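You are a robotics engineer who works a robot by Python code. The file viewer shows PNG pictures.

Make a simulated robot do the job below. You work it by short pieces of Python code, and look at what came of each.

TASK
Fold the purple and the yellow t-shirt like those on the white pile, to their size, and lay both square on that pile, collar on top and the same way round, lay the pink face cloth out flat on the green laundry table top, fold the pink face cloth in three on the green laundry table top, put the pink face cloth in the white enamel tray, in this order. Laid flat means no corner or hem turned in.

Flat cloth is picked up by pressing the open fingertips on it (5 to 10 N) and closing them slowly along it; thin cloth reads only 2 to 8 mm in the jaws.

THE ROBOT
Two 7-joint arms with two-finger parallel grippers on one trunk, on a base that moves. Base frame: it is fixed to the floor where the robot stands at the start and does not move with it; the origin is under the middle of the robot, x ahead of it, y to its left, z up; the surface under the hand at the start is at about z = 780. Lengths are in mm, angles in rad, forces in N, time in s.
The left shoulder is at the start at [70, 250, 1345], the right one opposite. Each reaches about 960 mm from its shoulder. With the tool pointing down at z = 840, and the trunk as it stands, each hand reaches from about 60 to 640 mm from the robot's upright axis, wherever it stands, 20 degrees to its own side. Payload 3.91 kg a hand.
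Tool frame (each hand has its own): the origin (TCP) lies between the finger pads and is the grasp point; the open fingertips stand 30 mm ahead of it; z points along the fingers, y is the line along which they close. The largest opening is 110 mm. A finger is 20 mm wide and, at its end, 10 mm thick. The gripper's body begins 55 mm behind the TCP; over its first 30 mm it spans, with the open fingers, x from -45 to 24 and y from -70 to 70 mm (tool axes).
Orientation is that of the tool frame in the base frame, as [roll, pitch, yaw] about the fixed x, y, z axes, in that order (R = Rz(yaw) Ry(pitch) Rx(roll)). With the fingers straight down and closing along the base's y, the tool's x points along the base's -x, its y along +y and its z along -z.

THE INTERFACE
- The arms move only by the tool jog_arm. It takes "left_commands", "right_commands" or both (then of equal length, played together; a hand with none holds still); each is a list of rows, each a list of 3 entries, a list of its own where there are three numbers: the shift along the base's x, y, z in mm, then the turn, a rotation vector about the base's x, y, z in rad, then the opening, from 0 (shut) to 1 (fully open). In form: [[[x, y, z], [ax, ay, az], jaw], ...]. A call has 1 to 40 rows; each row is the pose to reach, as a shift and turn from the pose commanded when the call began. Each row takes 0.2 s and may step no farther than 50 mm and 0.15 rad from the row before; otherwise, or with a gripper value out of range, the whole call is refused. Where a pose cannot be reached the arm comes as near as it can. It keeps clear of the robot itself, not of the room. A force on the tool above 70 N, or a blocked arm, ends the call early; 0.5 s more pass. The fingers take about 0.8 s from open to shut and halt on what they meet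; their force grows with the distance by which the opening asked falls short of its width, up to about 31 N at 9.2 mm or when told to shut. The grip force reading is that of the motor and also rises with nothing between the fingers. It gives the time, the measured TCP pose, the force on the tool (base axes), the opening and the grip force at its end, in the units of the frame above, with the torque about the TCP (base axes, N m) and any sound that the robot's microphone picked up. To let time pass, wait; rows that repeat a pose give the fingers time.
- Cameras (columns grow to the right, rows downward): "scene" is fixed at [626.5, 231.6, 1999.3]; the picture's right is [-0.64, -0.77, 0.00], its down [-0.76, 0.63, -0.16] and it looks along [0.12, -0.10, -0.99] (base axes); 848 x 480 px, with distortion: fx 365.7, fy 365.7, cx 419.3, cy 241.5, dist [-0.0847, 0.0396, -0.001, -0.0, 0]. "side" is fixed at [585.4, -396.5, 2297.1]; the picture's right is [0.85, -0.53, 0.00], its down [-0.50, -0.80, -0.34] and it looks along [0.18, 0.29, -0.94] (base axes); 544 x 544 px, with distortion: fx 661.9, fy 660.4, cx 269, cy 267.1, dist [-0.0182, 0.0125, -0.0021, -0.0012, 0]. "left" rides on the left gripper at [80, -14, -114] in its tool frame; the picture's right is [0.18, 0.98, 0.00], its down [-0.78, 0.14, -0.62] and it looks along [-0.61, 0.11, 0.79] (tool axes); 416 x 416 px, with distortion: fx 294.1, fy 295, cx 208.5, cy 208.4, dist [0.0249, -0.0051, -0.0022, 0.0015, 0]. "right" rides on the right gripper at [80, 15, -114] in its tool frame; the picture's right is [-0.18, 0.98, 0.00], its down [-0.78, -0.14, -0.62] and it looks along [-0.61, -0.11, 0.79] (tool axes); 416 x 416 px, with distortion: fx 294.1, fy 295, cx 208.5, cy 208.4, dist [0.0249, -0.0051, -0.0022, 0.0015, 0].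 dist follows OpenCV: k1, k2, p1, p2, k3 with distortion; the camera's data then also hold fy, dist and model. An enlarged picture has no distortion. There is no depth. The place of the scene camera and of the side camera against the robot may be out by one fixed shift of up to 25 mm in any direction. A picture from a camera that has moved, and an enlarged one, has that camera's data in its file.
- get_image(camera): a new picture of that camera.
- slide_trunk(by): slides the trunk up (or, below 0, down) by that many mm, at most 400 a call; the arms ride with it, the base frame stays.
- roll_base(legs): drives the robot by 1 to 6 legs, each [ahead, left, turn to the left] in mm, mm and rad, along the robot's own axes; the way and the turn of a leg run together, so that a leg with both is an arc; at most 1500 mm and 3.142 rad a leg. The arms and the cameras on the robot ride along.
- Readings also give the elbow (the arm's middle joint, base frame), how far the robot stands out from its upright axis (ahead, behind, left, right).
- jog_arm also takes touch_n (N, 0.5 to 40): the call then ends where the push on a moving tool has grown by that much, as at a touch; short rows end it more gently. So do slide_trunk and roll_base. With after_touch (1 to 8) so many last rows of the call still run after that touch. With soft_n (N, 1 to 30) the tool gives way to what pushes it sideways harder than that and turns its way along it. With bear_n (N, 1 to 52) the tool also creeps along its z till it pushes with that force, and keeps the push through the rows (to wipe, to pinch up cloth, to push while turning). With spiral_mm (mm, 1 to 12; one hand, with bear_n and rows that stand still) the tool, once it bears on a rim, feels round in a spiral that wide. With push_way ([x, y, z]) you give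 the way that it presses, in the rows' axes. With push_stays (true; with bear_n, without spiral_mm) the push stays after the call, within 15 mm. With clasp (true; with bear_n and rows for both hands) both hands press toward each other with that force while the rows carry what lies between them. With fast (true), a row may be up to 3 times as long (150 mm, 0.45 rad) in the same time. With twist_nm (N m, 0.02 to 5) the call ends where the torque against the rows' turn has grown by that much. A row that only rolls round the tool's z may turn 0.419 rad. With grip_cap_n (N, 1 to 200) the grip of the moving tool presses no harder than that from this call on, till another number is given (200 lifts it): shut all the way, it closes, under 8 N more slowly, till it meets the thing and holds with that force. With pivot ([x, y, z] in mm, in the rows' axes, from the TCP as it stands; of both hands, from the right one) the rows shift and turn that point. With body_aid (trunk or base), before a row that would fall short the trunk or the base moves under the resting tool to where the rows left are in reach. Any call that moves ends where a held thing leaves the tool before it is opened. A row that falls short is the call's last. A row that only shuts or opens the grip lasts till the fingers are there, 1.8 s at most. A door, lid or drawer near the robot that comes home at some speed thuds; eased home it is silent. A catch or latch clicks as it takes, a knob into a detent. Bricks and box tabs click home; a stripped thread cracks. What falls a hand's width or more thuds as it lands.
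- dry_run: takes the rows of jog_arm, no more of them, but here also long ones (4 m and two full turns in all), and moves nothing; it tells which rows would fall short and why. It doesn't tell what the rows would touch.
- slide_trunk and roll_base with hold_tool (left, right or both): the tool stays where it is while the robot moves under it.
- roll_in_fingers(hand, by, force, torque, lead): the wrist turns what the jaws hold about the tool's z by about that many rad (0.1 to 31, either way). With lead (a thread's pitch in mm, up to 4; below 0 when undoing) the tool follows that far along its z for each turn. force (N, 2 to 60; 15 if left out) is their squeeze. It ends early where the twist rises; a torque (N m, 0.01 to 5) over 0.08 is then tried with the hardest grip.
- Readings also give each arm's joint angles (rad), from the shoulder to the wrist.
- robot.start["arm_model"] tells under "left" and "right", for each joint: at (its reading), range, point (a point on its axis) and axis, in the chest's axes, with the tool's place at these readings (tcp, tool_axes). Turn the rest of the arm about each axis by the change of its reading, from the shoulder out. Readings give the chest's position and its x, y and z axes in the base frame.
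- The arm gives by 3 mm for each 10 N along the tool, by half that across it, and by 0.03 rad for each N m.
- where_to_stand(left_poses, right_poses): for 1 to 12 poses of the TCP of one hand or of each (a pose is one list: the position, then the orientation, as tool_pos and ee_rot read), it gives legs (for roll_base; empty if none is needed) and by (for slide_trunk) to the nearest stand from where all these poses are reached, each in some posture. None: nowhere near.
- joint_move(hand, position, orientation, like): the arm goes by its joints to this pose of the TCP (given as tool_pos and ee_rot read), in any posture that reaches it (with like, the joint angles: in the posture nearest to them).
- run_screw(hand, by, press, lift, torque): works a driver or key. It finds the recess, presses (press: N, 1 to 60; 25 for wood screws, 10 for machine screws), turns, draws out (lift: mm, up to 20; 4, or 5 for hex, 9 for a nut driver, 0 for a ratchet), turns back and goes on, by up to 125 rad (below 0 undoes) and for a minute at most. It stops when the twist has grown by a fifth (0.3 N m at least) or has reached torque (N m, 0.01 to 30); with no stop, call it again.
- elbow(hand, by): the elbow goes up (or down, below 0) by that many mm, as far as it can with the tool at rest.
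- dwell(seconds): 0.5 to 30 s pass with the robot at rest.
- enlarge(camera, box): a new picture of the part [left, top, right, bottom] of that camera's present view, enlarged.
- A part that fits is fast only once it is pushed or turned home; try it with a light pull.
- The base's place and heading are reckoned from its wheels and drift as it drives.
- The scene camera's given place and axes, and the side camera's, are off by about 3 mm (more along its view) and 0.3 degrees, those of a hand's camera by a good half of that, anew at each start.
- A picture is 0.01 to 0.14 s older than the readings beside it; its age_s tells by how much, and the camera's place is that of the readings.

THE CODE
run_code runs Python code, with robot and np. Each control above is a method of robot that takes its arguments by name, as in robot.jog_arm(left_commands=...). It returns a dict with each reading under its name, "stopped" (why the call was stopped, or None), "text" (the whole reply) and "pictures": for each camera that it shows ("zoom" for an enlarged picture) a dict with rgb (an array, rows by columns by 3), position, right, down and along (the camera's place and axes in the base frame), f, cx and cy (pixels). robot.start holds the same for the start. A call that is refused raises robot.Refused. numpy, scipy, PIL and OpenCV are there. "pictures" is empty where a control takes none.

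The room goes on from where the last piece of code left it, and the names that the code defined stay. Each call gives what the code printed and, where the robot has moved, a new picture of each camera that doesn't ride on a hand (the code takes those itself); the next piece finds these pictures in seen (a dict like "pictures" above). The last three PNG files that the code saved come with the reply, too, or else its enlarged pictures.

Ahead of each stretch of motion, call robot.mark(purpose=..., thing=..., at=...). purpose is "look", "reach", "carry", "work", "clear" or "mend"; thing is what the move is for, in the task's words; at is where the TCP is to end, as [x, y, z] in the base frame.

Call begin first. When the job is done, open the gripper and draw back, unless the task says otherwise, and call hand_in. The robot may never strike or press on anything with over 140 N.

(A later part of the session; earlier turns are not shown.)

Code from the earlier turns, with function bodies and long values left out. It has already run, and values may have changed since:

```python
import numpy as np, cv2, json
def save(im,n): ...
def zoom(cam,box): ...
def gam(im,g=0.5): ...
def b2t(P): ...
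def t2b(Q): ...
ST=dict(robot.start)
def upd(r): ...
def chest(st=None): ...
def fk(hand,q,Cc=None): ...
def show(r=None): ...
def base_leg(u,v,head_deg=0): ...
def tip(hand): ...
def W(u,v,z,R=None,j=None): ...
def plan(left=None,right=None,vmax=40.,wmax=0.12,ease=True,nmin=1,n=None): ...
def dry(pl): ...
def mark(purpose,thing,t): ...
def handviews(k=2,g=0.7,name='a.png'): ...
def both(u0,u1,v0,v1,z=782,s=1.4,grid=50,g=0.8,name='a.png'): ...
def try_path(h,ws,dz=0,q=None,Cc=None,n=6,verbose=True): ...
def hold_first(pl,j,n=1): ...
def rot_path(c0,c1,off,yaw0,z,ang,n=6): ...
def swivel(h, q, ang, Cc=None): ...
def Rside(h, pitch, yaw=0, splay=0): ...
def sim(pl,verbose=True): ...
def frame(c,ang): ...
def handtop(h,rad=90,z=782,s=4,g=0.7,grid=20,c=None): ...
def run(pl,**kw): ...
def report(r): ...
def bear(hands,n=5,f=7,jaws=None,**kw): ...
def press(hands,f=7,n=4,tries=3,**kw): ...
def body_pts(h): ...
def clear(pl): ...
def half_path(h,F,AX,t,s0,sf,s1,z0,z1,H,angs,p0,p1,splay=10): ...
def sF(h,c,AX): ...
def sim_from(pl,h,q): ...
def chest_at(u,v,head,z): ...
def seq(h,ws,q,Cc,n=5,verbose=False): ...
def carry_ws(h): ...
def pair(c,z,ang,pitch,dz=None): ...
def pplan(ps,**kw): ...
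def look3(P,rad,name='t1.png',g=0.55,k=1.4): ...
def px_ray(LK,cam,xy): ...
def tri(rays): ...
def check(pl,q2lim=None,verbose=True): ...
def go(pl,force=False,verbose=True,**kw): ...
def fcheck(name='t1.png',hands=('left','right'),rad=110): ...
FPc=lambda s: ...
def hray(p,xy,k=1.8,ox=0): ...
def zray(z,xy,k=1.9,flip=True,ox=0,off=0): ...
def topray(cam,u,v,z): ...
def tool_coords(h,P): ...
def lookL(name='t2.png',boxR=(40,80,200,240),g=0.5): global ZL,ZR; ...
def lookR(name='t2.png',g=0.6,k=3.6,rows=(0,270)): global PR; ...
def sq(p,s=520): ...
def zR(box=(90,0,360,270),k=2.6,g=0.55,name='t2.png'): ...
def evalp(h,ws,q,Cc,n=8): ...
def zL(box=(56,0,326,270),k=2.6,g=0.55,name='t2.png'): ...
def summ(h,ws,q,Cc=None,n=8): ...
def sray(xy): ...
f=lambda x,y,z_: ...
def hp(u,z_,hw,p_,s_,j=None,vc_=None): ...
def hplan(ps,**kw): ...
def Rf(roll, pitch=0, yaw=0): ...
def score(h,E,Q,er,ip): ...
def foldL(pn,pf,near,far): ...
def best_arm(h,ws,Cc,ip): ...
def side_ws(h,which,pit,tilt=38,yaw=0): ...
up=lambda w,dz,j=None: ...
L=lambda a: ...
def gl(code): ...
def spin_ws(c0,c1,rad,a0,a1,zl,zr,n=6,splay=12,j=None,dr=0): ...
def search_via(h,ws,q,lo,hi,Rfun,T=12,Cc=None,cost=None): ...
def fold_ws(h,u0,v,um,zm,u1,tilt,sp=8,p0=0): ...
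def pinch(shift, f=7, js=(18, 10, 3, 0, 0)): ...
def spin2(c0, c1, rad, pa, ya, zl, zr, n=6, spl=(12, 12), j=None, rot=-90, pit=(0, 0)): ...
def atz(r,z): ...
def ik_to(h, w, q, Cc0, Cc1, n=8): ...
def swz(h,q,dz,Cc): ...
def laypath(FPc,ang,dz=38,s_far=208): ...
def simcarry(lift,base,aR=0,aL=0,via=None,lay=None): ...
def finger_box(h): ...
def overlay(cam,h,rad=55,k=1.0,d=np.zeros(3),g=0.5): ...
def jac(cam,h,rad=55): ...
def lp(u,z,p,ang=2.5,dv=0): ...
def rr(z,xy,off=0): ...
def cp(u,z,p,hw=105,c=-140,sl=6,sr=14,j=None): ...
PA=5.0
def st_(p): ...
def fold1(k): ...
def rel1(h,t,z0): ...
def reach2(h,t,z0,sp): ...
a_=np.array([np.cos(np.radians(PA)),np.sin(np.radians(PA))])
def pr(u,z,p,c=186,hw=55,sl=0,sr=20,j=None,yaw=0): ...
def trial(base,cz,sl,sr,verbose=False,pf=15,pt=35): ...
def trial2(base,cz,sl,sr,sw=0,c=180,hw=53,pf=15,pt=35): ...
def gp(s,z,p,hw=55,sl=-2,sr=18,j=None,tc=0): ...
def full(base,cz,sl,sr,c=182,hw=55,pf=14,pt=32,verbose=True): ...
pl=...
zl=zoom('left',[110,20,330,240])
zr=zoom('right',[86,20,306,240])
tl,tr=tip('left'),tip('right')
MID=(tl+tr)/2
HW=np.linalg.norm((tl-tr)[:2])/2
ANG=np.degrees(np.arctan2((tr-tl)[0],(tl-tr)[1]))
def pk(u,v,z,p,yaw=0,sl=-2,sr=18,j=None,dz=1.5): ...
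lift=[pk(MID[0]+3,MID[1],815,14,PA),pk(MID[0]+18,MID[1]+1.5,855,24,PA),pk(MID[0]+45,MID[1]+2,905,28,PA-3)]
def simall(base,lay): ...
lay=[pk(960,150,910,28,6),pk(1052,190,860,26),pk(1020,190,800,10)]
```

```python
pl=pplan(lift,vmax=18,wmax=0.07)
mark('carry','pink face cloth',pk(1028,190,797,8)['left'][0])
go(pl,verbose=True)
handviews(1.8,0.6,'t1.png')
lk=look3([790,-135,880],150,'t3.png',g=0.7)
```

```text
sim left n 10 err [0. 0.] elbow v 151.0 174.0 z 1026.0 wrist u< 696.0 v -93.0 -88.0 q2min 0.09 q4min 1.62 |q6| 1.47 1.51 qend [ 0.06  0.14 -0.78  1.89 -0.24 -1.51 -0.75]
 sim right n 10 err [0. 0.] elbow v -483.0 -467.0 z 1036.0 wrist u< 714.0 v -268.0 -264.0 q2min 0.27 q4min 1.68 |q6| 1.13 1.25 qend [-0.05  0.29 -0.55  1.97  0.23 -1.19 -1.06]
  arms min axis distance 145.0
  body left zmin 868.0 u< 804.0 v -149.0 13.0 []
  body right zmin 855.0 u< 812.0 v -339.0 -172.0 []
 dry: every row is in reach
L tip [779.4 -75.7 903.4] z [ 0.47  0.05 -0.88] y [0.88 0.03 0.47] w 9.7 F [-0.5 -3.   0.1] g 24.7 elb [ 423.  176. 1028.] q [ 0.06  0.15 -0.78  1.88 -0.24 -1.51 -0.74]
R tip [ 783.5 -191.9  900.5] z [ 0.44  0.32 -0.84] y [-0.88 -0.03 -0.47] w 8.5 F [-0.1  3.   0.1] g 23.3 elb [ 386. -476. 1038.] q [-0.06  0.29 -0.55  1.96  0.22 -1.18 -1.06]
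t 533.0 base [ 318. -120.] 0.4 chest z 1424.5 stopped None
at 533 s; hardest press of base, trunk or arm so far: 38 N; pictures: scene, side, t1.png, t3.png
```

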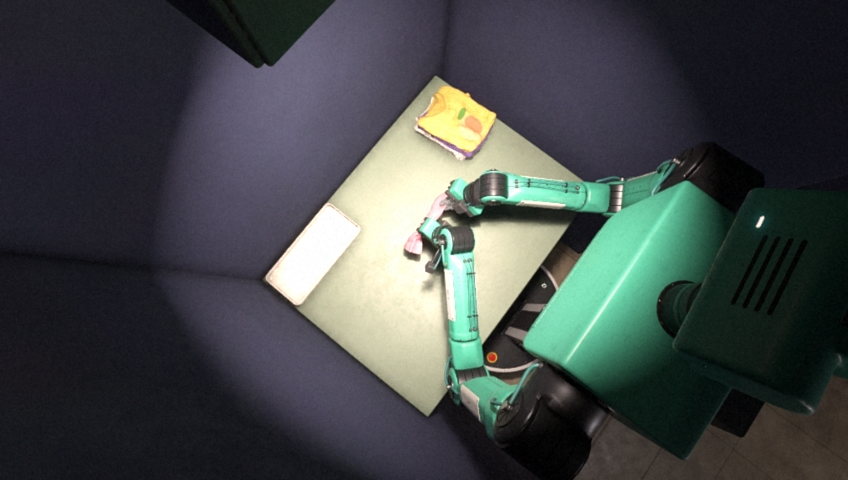

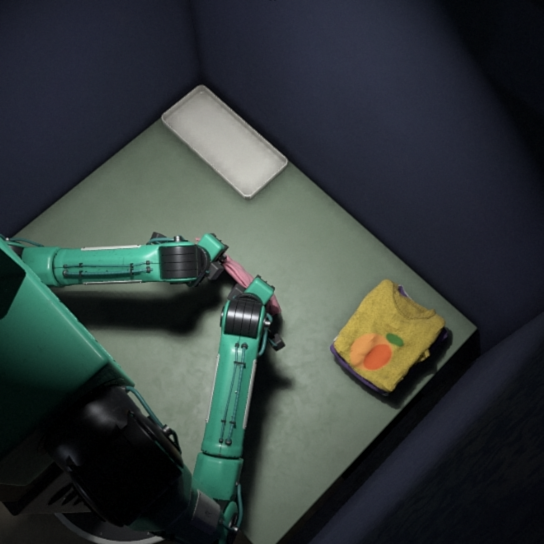

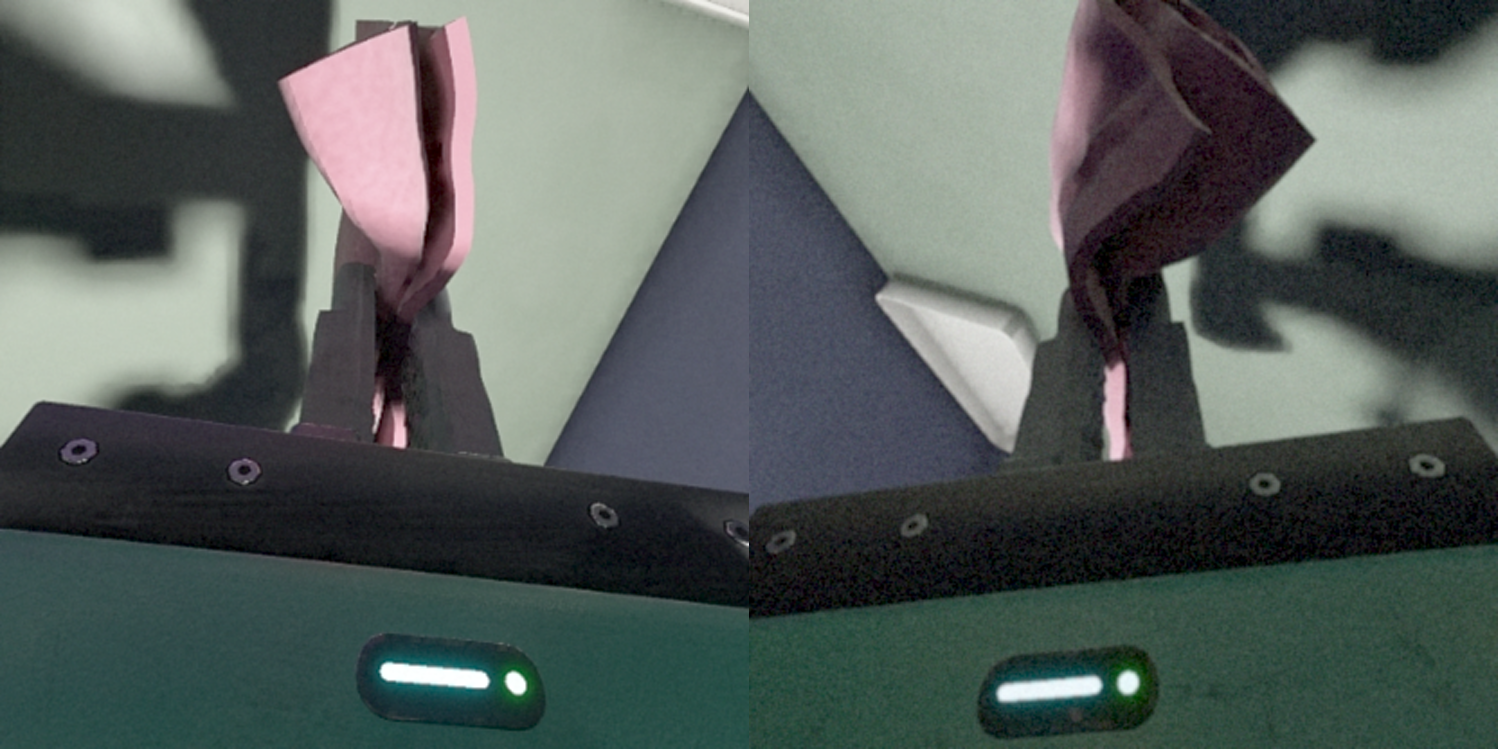

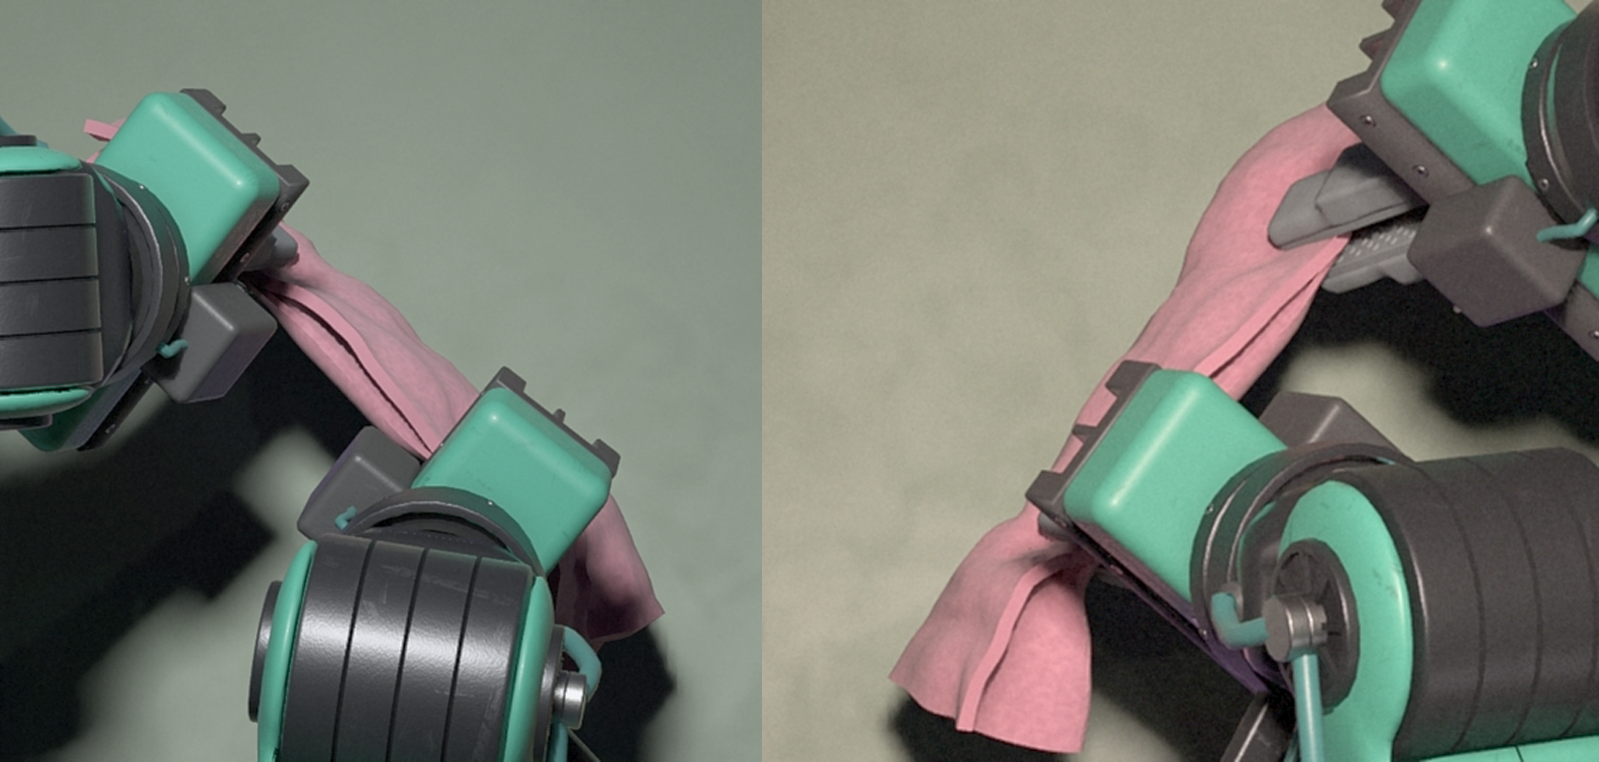

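```python
leg=base_leg(380,-138,23); print(leg)
mark('carry','pink face cloth',pk(1028,190,797,8)['left'][0])
r=upd(robot.roll_base(legs=[leg])); report(r); show()
save(np.hstack([overlay('side','left'),overlay('scene','right')]),'t2.png')
handviews(1.8,0.6,'t1.png')
```

```text
[57.48629822637453, -30.629129852400965, 0.39373790282401255]
L tip [788.4  79.9 903.7] z [ 0.41  0.23 -0.88] y [0.8  0.37 0.47] w 9.7 F [ 0.8 -1.8 -0.2] g 24.8 elb [ 363.  175. 1028.] q [ 0.06  0.15 -0.79  1.88 -0.24 -1.51 -0.74]
R tip [837.2 -25.8 900.8] z [ 0.28  0.47 -0.84] y [-0.8  -0.37 -0.47] w 8.5 F [-1.   2.1  0.2] g 22.8 elb [ 580. -441. 1038.] q [-0.06  0.29 -0.55  1.96  0.22 -1.18 -1.05]
t 534.8 base [ 379. -135.] 23.4 chest z 1424.4 stopped None
at 535 s; hardest press of base, trunk or arm so far: 38 N; pictures: scene, side, t2.png, t1.png
```

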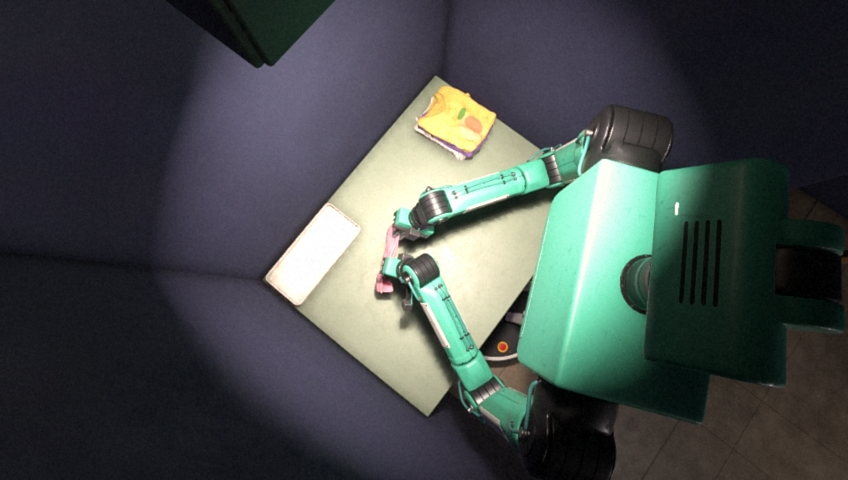

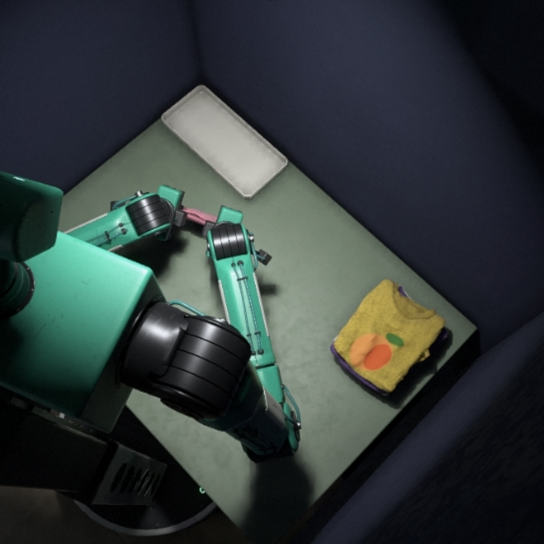

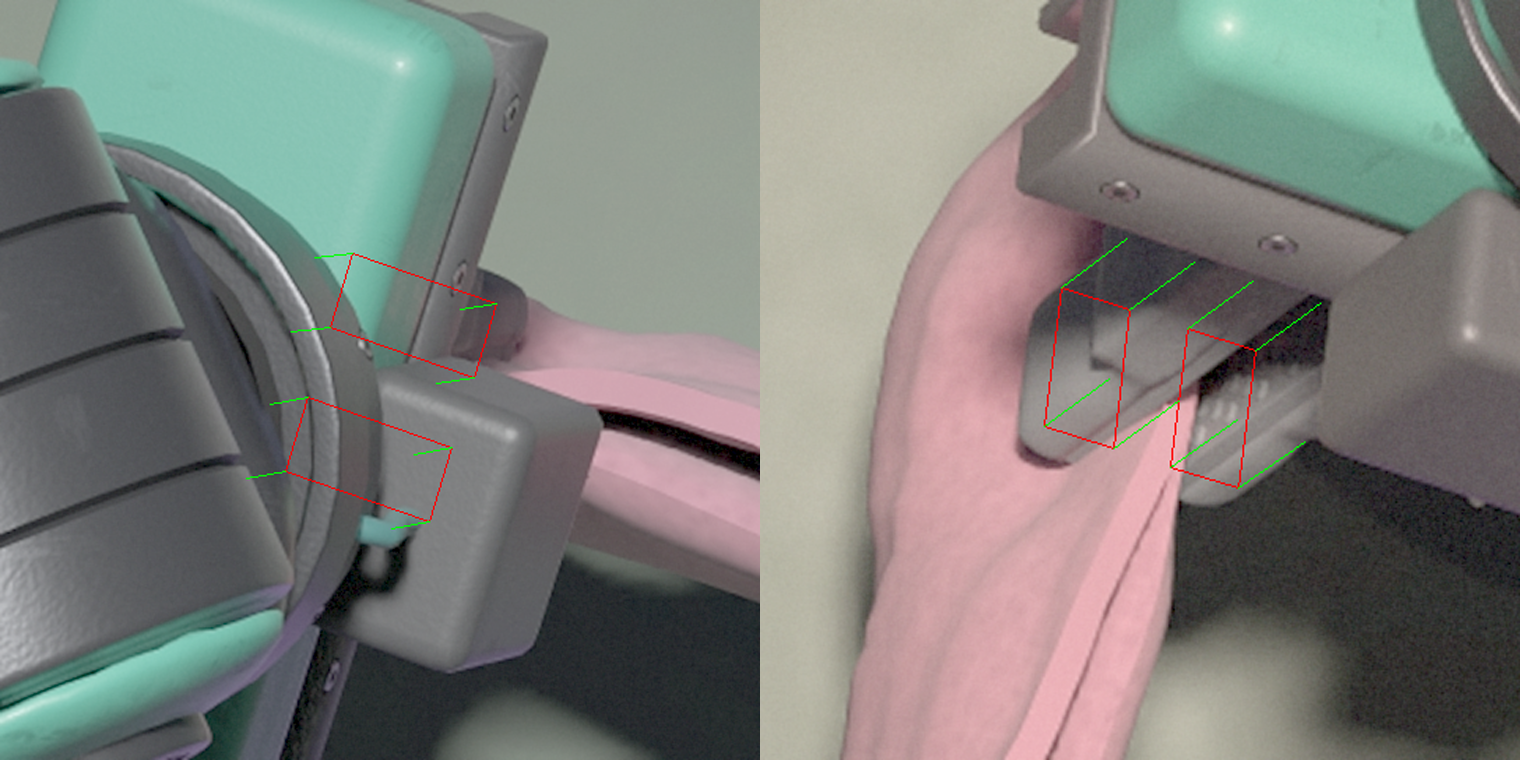

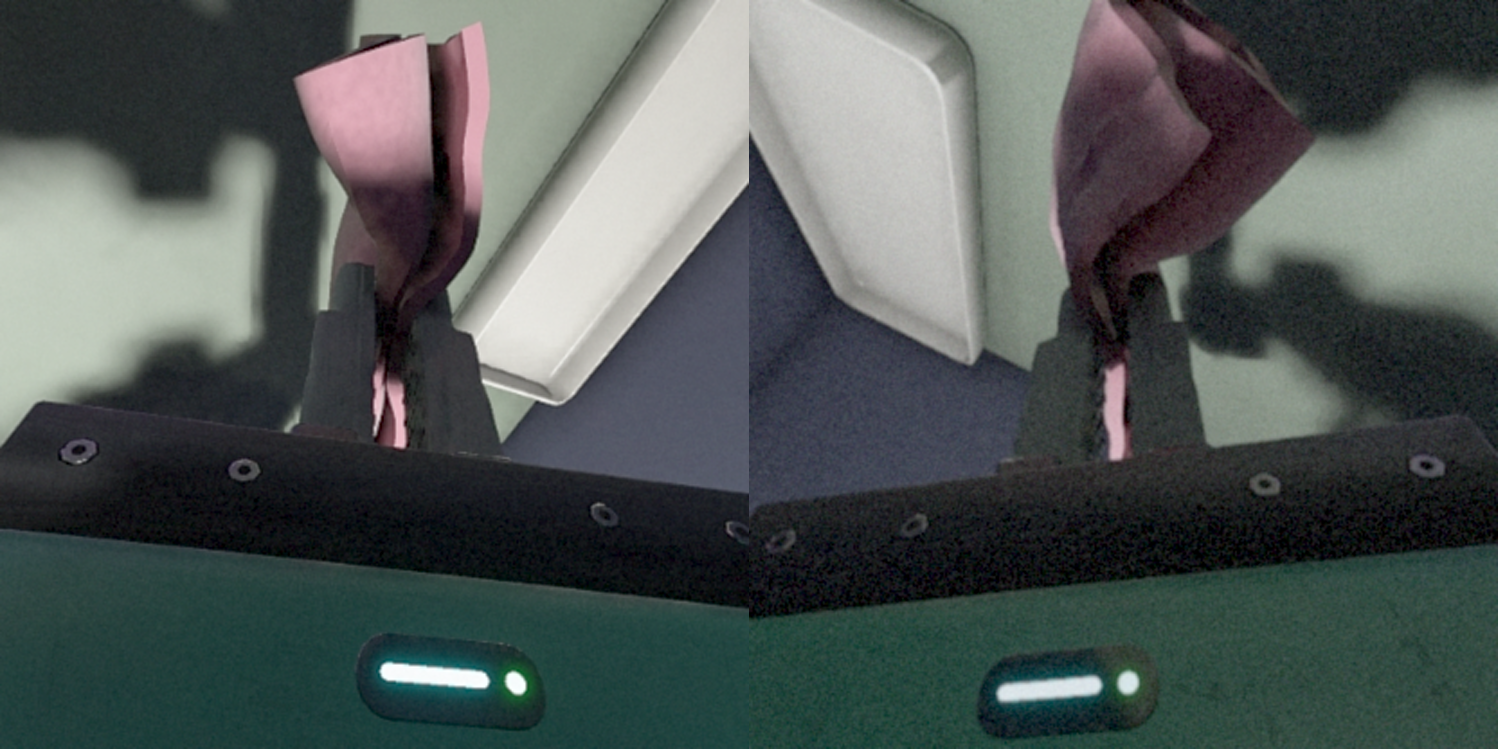

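```python
HW0=HW; HW=HW0-1.0
way=[pk(880,75,908,28,17),pk(960,135,908,28,8),pk(1030,180,898,27,1.5),pk(1050,189,875,26,0)]
pl=pplan(way,vmax=30,wmax=0.07)
mark('carry','pink face cloth',pk(1028,190,797,8)['left'][0])
go(pl,verbose=True)
handviews(1.8,0.8,'t1.png')
both(920,1160,0,380,z=815,s=2.0,grid=20,g=0.9,name='t2.png')
lk=look3([1050,188,830],170,'t3.png',g=0.9)
```

```text
sim left n 14 err [0.01 0.  ] elbow v 177.0 255.0 z 1030.0 wrist u< 950.0 v 33.0 236.0 q2min 0.09 q4min 0.91 |q6| 1.02 1.5 qend [ 0.7   0.09 -0.67  0.91  0.41 -1.02 -1.49]
 sim right n 14 err [0. 0.] elbow v -435.0 -212.0 z 1031.0 wrist u< 954.0 v -124.0 64.0 q2min -0.12 q4min 1.07 |q6| 1.03 1.22 qend [ 0.49 -0.12 -0.44  1.07 -0.02 -1.03 -0.77]
  arms min axis distance 142.0
  body left zmin 921.0 u< 1076.0 v -30.0 337.0 []
  body right zmin 909.0 u< 1081.0 v -195.0 149.0 []
 dry: every row is in reach
L tip [1050.9  245.9  876.5] z [ 0.44  0.04 -0.9 ] y [0.9  0.   0.44] w 9.7 F [-0.6 -0.5  0.3] g 24.7 elb [ 584.  250. 1128.] q [ 0.7   0.1  -0.69  0.94  0.41 -1.02 -1.47]
R tip [1050.5  133.4  872.5] z [ 0.42  0.31 -0.86] y [-0.9   0.   -0.44] w 8.5 F [-0.2  0.8  0.2] g 23.0 elb [ 711. -214. 1083.] q [ 0.49 -0.11 -0.45  1.09 -0.01 -1.04 -0.75]
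t 539.1 base [ 380. -135.] 23.4 chest z 1424.1 stopped None
at 539 s; hardest press of base, trunk or arm so far: 38 N; pictures: scene, side, t1.png, t2.png, t3.png
```

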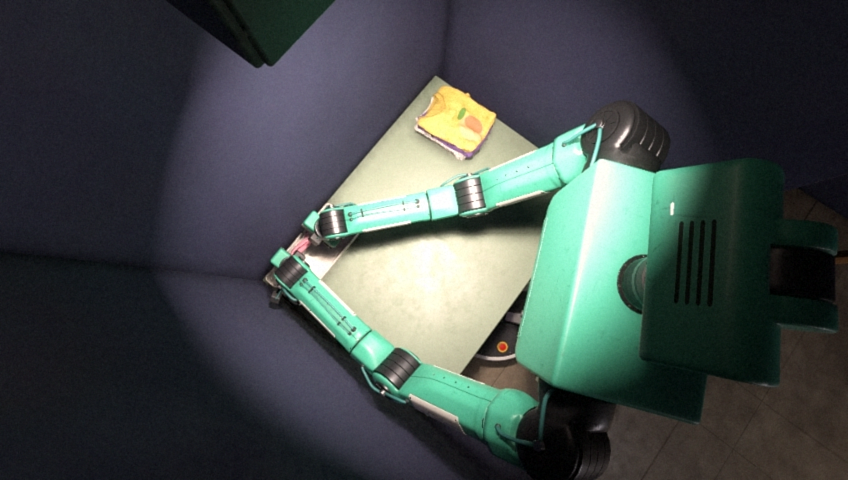

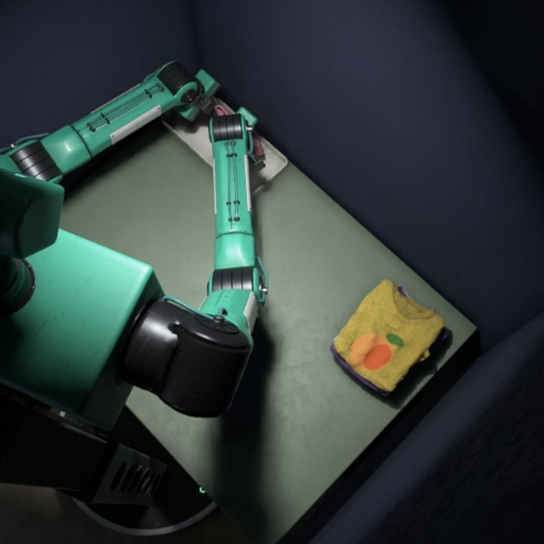

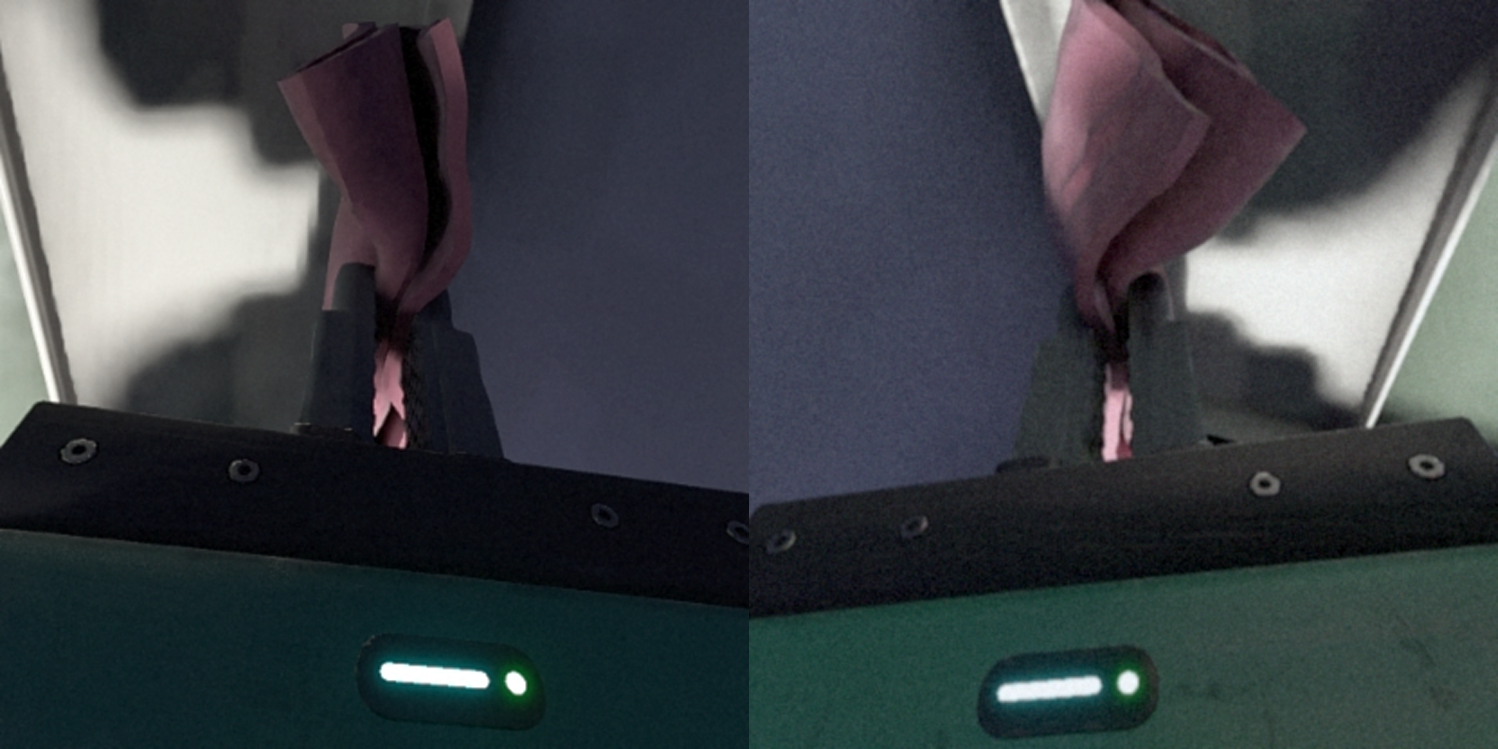

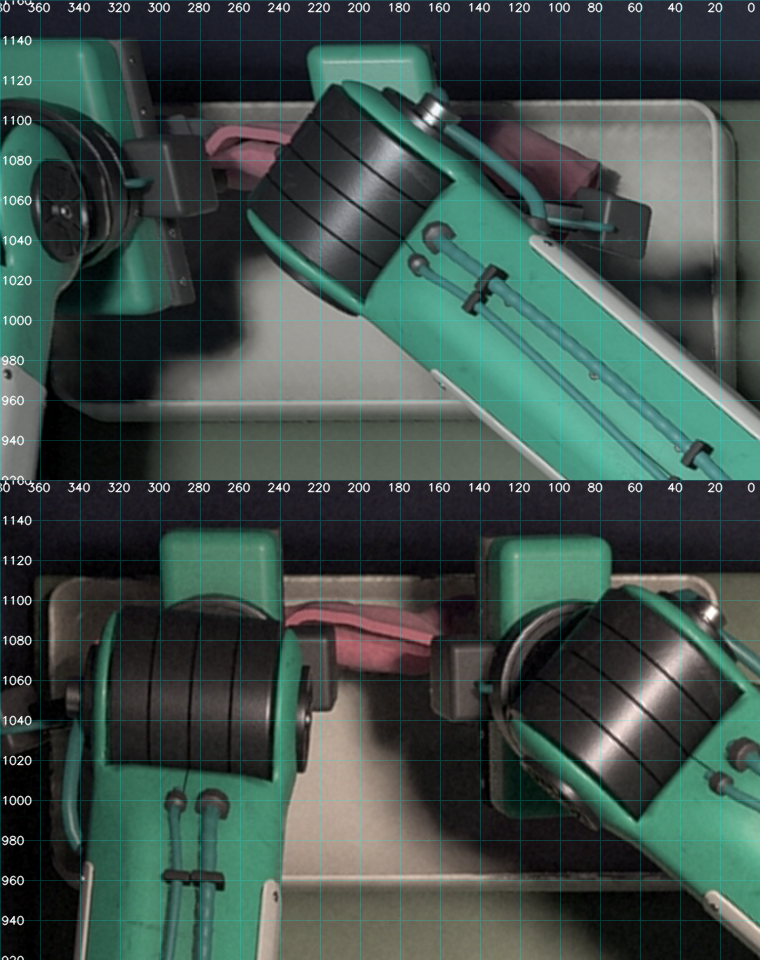

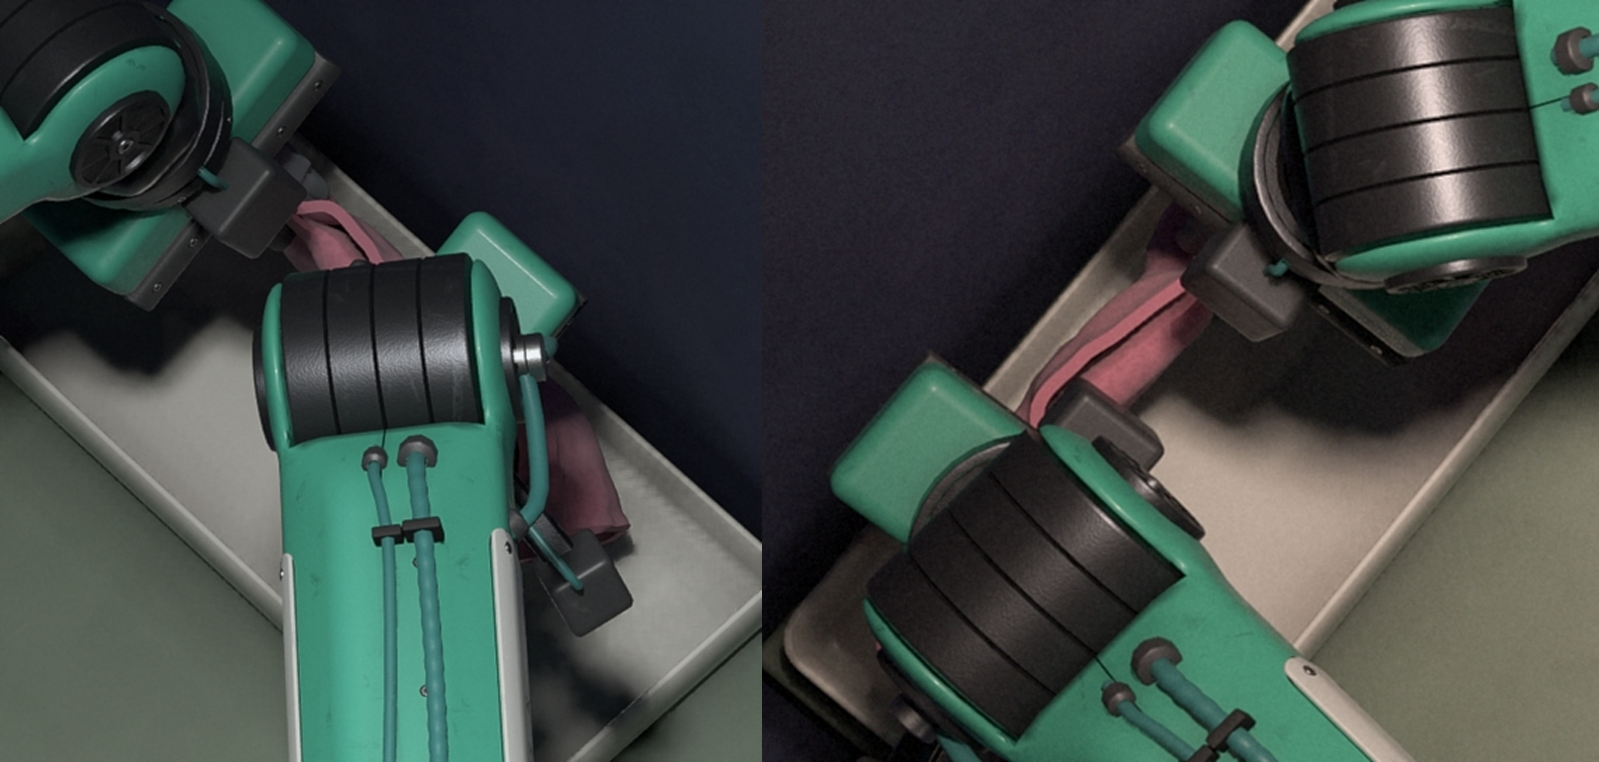

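```python
way=[pk(1052,189,848,27),pk(1046,189,831,26),pk(1036,189,815,21),pk(1028,189,802,14)]
pl=pplan(way,vmax=11,wmax=0.06)
mark('carry','pink face cloth',way[-1]['left'][0])
go(pl,verbose=True)
handviews(1.8,0.7,'t1.png')
both(920,1160,0,380,z=795,s=2.0,grid=20,g=0.8,name='t2.png')
lk=look3([1035,188,800],170,'t3.png',g=0.8)
```

```text
sim left n 10 err [0.01 0.  ] elbow v 218.0 249.0 z 1126.0 wrist u< 971.0 v 236.0 236.0 q2min -0.01 q4min 0.55 |q6| 0.91 1.01 qend [ 0.79 -0.01 -0.71  0.55  0.46 -1.   -1.58]
 sim right n 10 err [0. 0.] elbow v -213.0 -194.0 z 1083.0 wrist u< 974.0 v 63.0 64.0 q2min -0.14 q4min 0.82 |q6| 0.92 1.02 qend [ 0.55 -0.14 -0.41  0.82  0.15 -0.98 -0.83]
  arms min axis distance 142.0
  body left zmin 867.0 u< 1077.0 v 181.0 337.0 []
  body right zmin 855.0 u< 1082.0 v -8.0 150.0 []
 dry: every row is in reach
L tip [1027.8  245.4  803. ] z [ 0.24  0.03 -0.97] y [ 0.97 -0.    0.24] w 9.4 F [ 0.6 -0.3  0.6] g 24.7 elb [ 628.  217. 1155.] q [ 0.79 -0.02 -0.7   0.54  0.47 -1.   -1.59]
R tip [1028.5  132.2  801.3] z [ 0.23  0.31 -0.92] y [-0.97 -0.   -0.25] w 8.3 F [-0.1  0.8  0.8] g 22.7 elb [ 723. -195. 1097.] q [ 0.55 -0.14 -0.41  0.82  0.15 -0.98 -0.83]
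t 542.3 base [ 380. -135.] 23.4 chest z 1424.1 stopped None
at 543 s; hardest press of base, trunk or arm so far: 38 N; pictures: scene, side, t1.png, t2.png, t3.png
```

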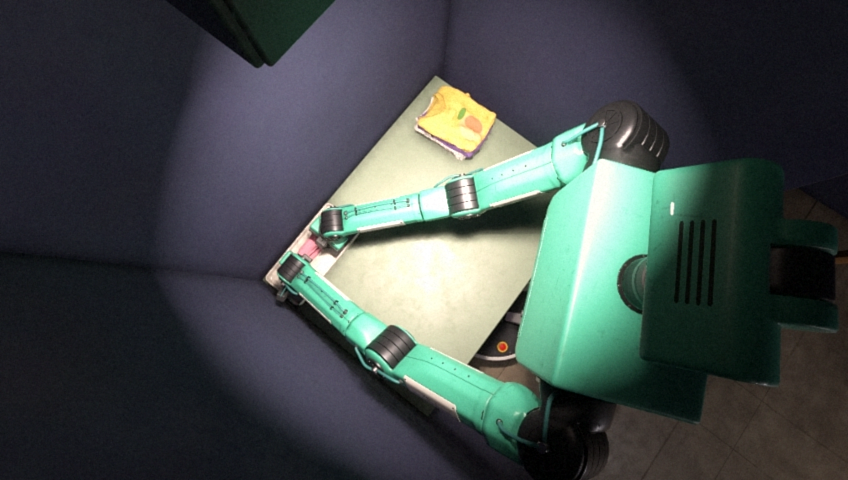

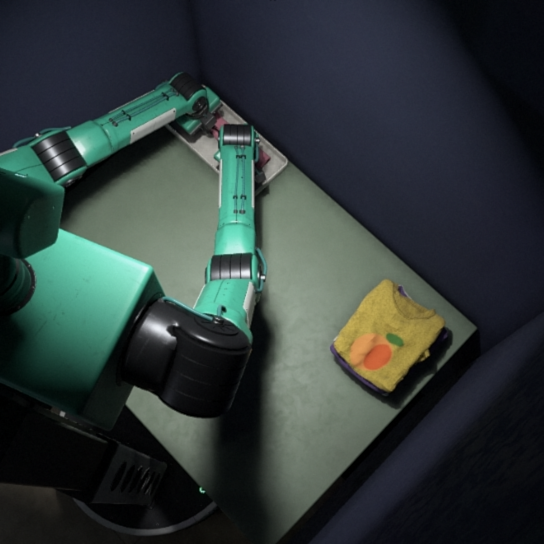

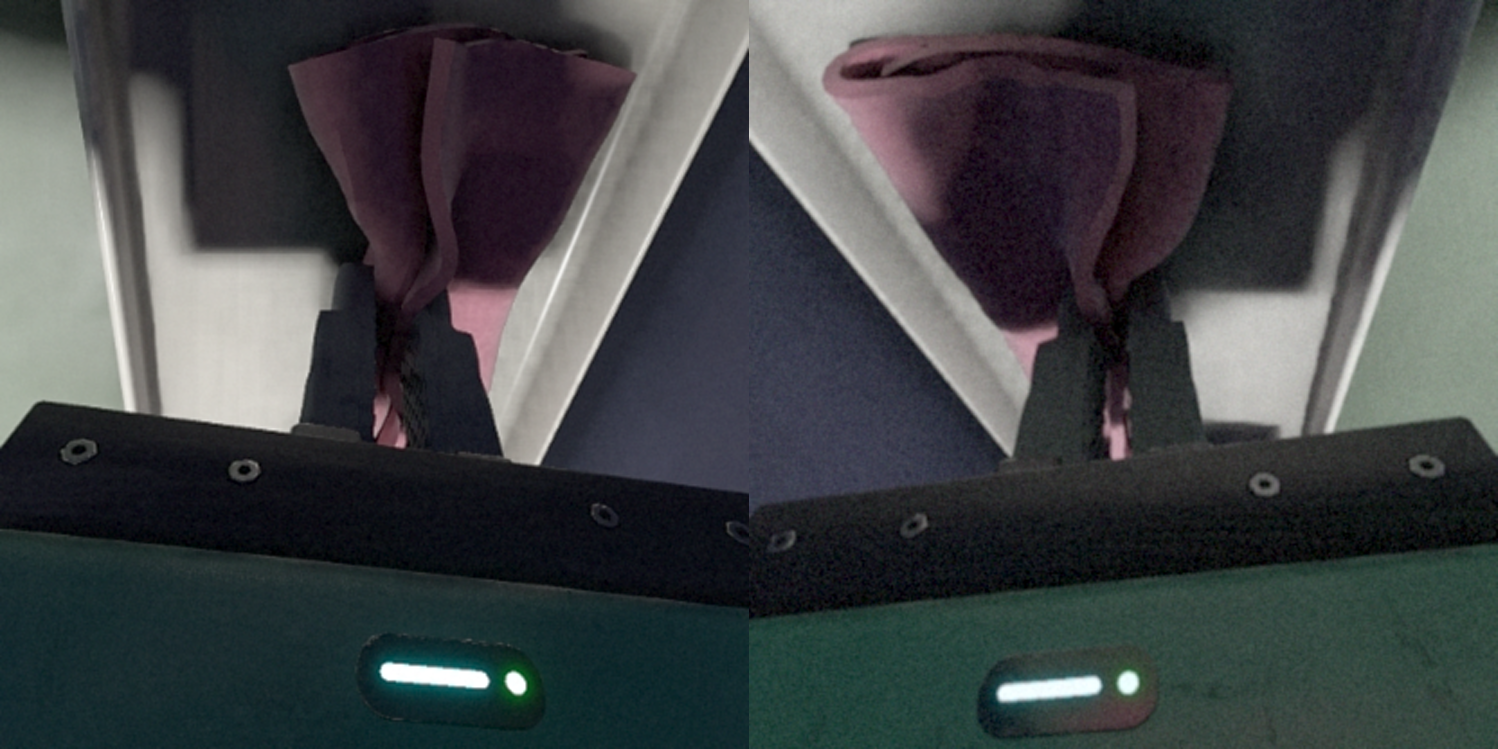

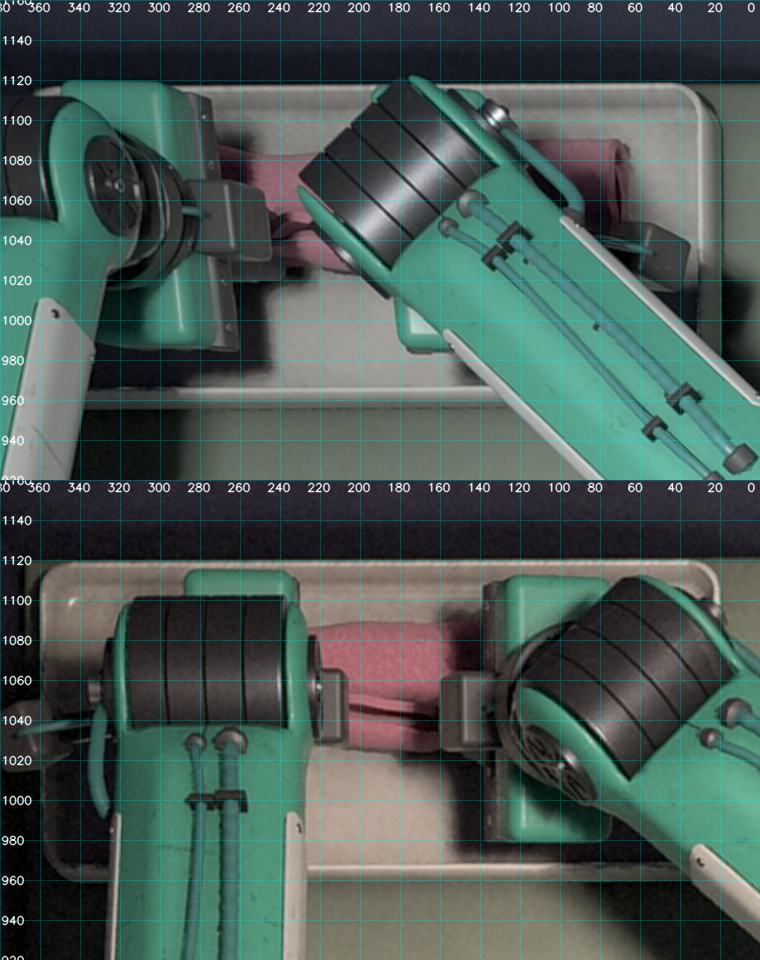

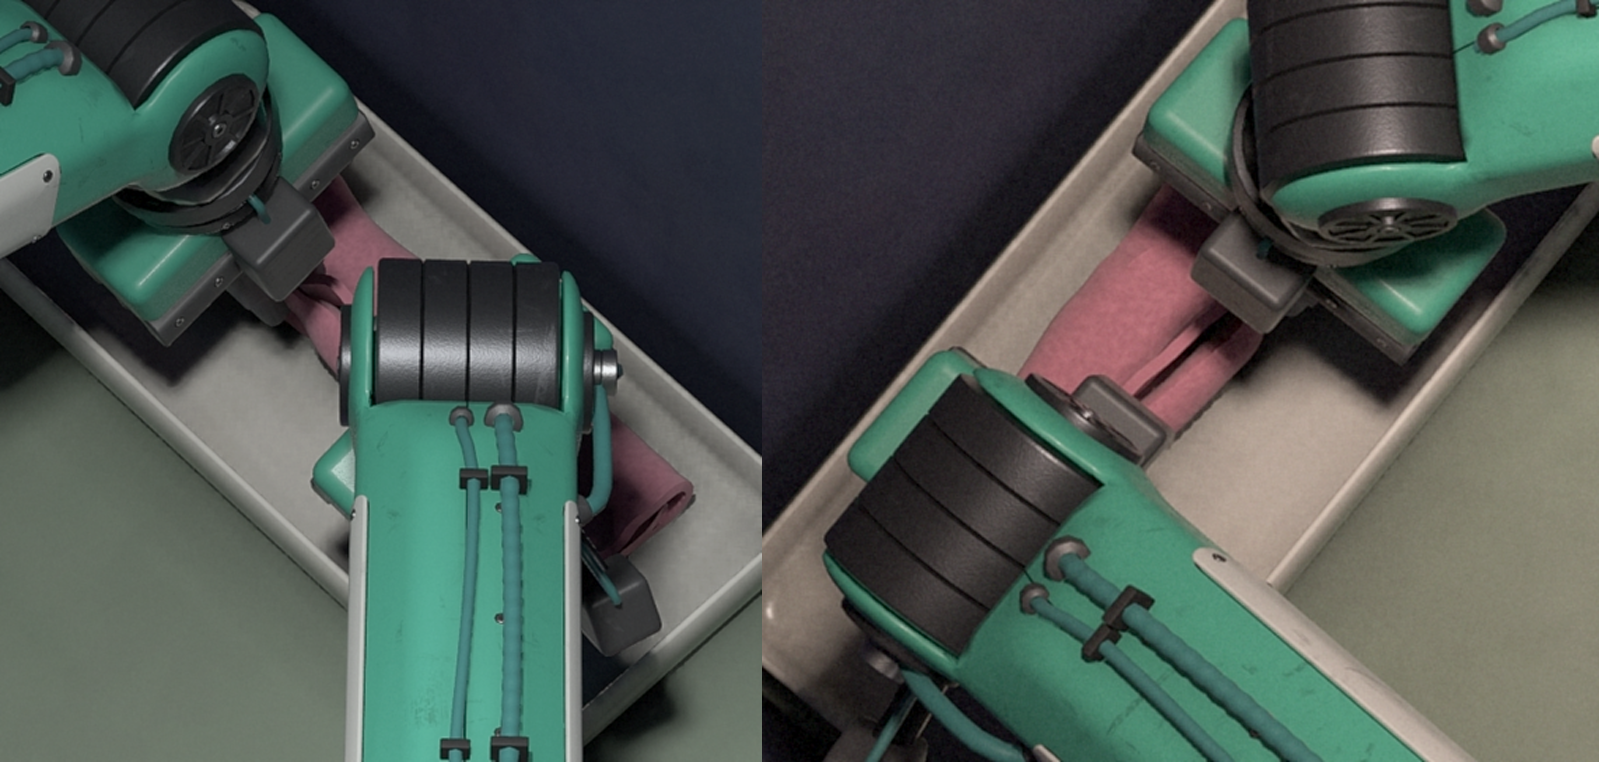

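```python
way=[pk(1021,189,799,12,j=0)]
pl=pplan(way,vmax=5,wmax=0.06)
for h in pl:
    tcp,rr_,jj=pl[h]; p=tcp[-1]; R=rr_[-1]
    ex=[(0,0,14.),(-2,0.5,20.),(-6,1,27.),(-10,2,33.),(-13,3,37.)]
    pl[h]=(np.r_[tcp,[p+t2b([du,0,dz]) for du,dz,j in ex]],np.r_[rr_,[R]*len(ex)],np.r_[jj,[j for du,dz,j in ex]])
mark('carry','pink face cloth',way[-1]['left'][0])
go(pl,verbose=False)
handviews(1.8,0.6,'t1.png')
both(920,1160,0,380,z=795,s=2.0,grid=20,g=0.8,name='t2.png')
lk=look3([1035,188,800],170,'t3.png',g=0.8)
```

```text
dry: every row is in reach
L tip [1007.4  245.3  804. ] z [ 0.21  0.04 -0.98] y [ 0.98 -0.    0.21] w 36.6 F [ 0.2 -0.4  0.2] g 0.0 elb [ 606.  229. 1138.] q [ 0.74  0.03 -0.72  0.68  0.45 -1.09 -1.54]
R tip [1008.1  132.   799.9] z [ 0.2   0.31 -0.93] y [-0.98  0.   -0.21] w 36.8 F [-0.1  0.4  0. ] g 0.1 elb [ 712. -199. 1089.] q [ 0.51 -0.14 -0.41  0.88  0.16 -1.03 -0.81]
t 545.1 base [ 380. -135.] 23.4 chest z 1424.2 stopped None
at 545 s; hardest press of base, trunk or arm so far: 38 N; pictures: scene, side, t1.png, t2.png, t3.png
```

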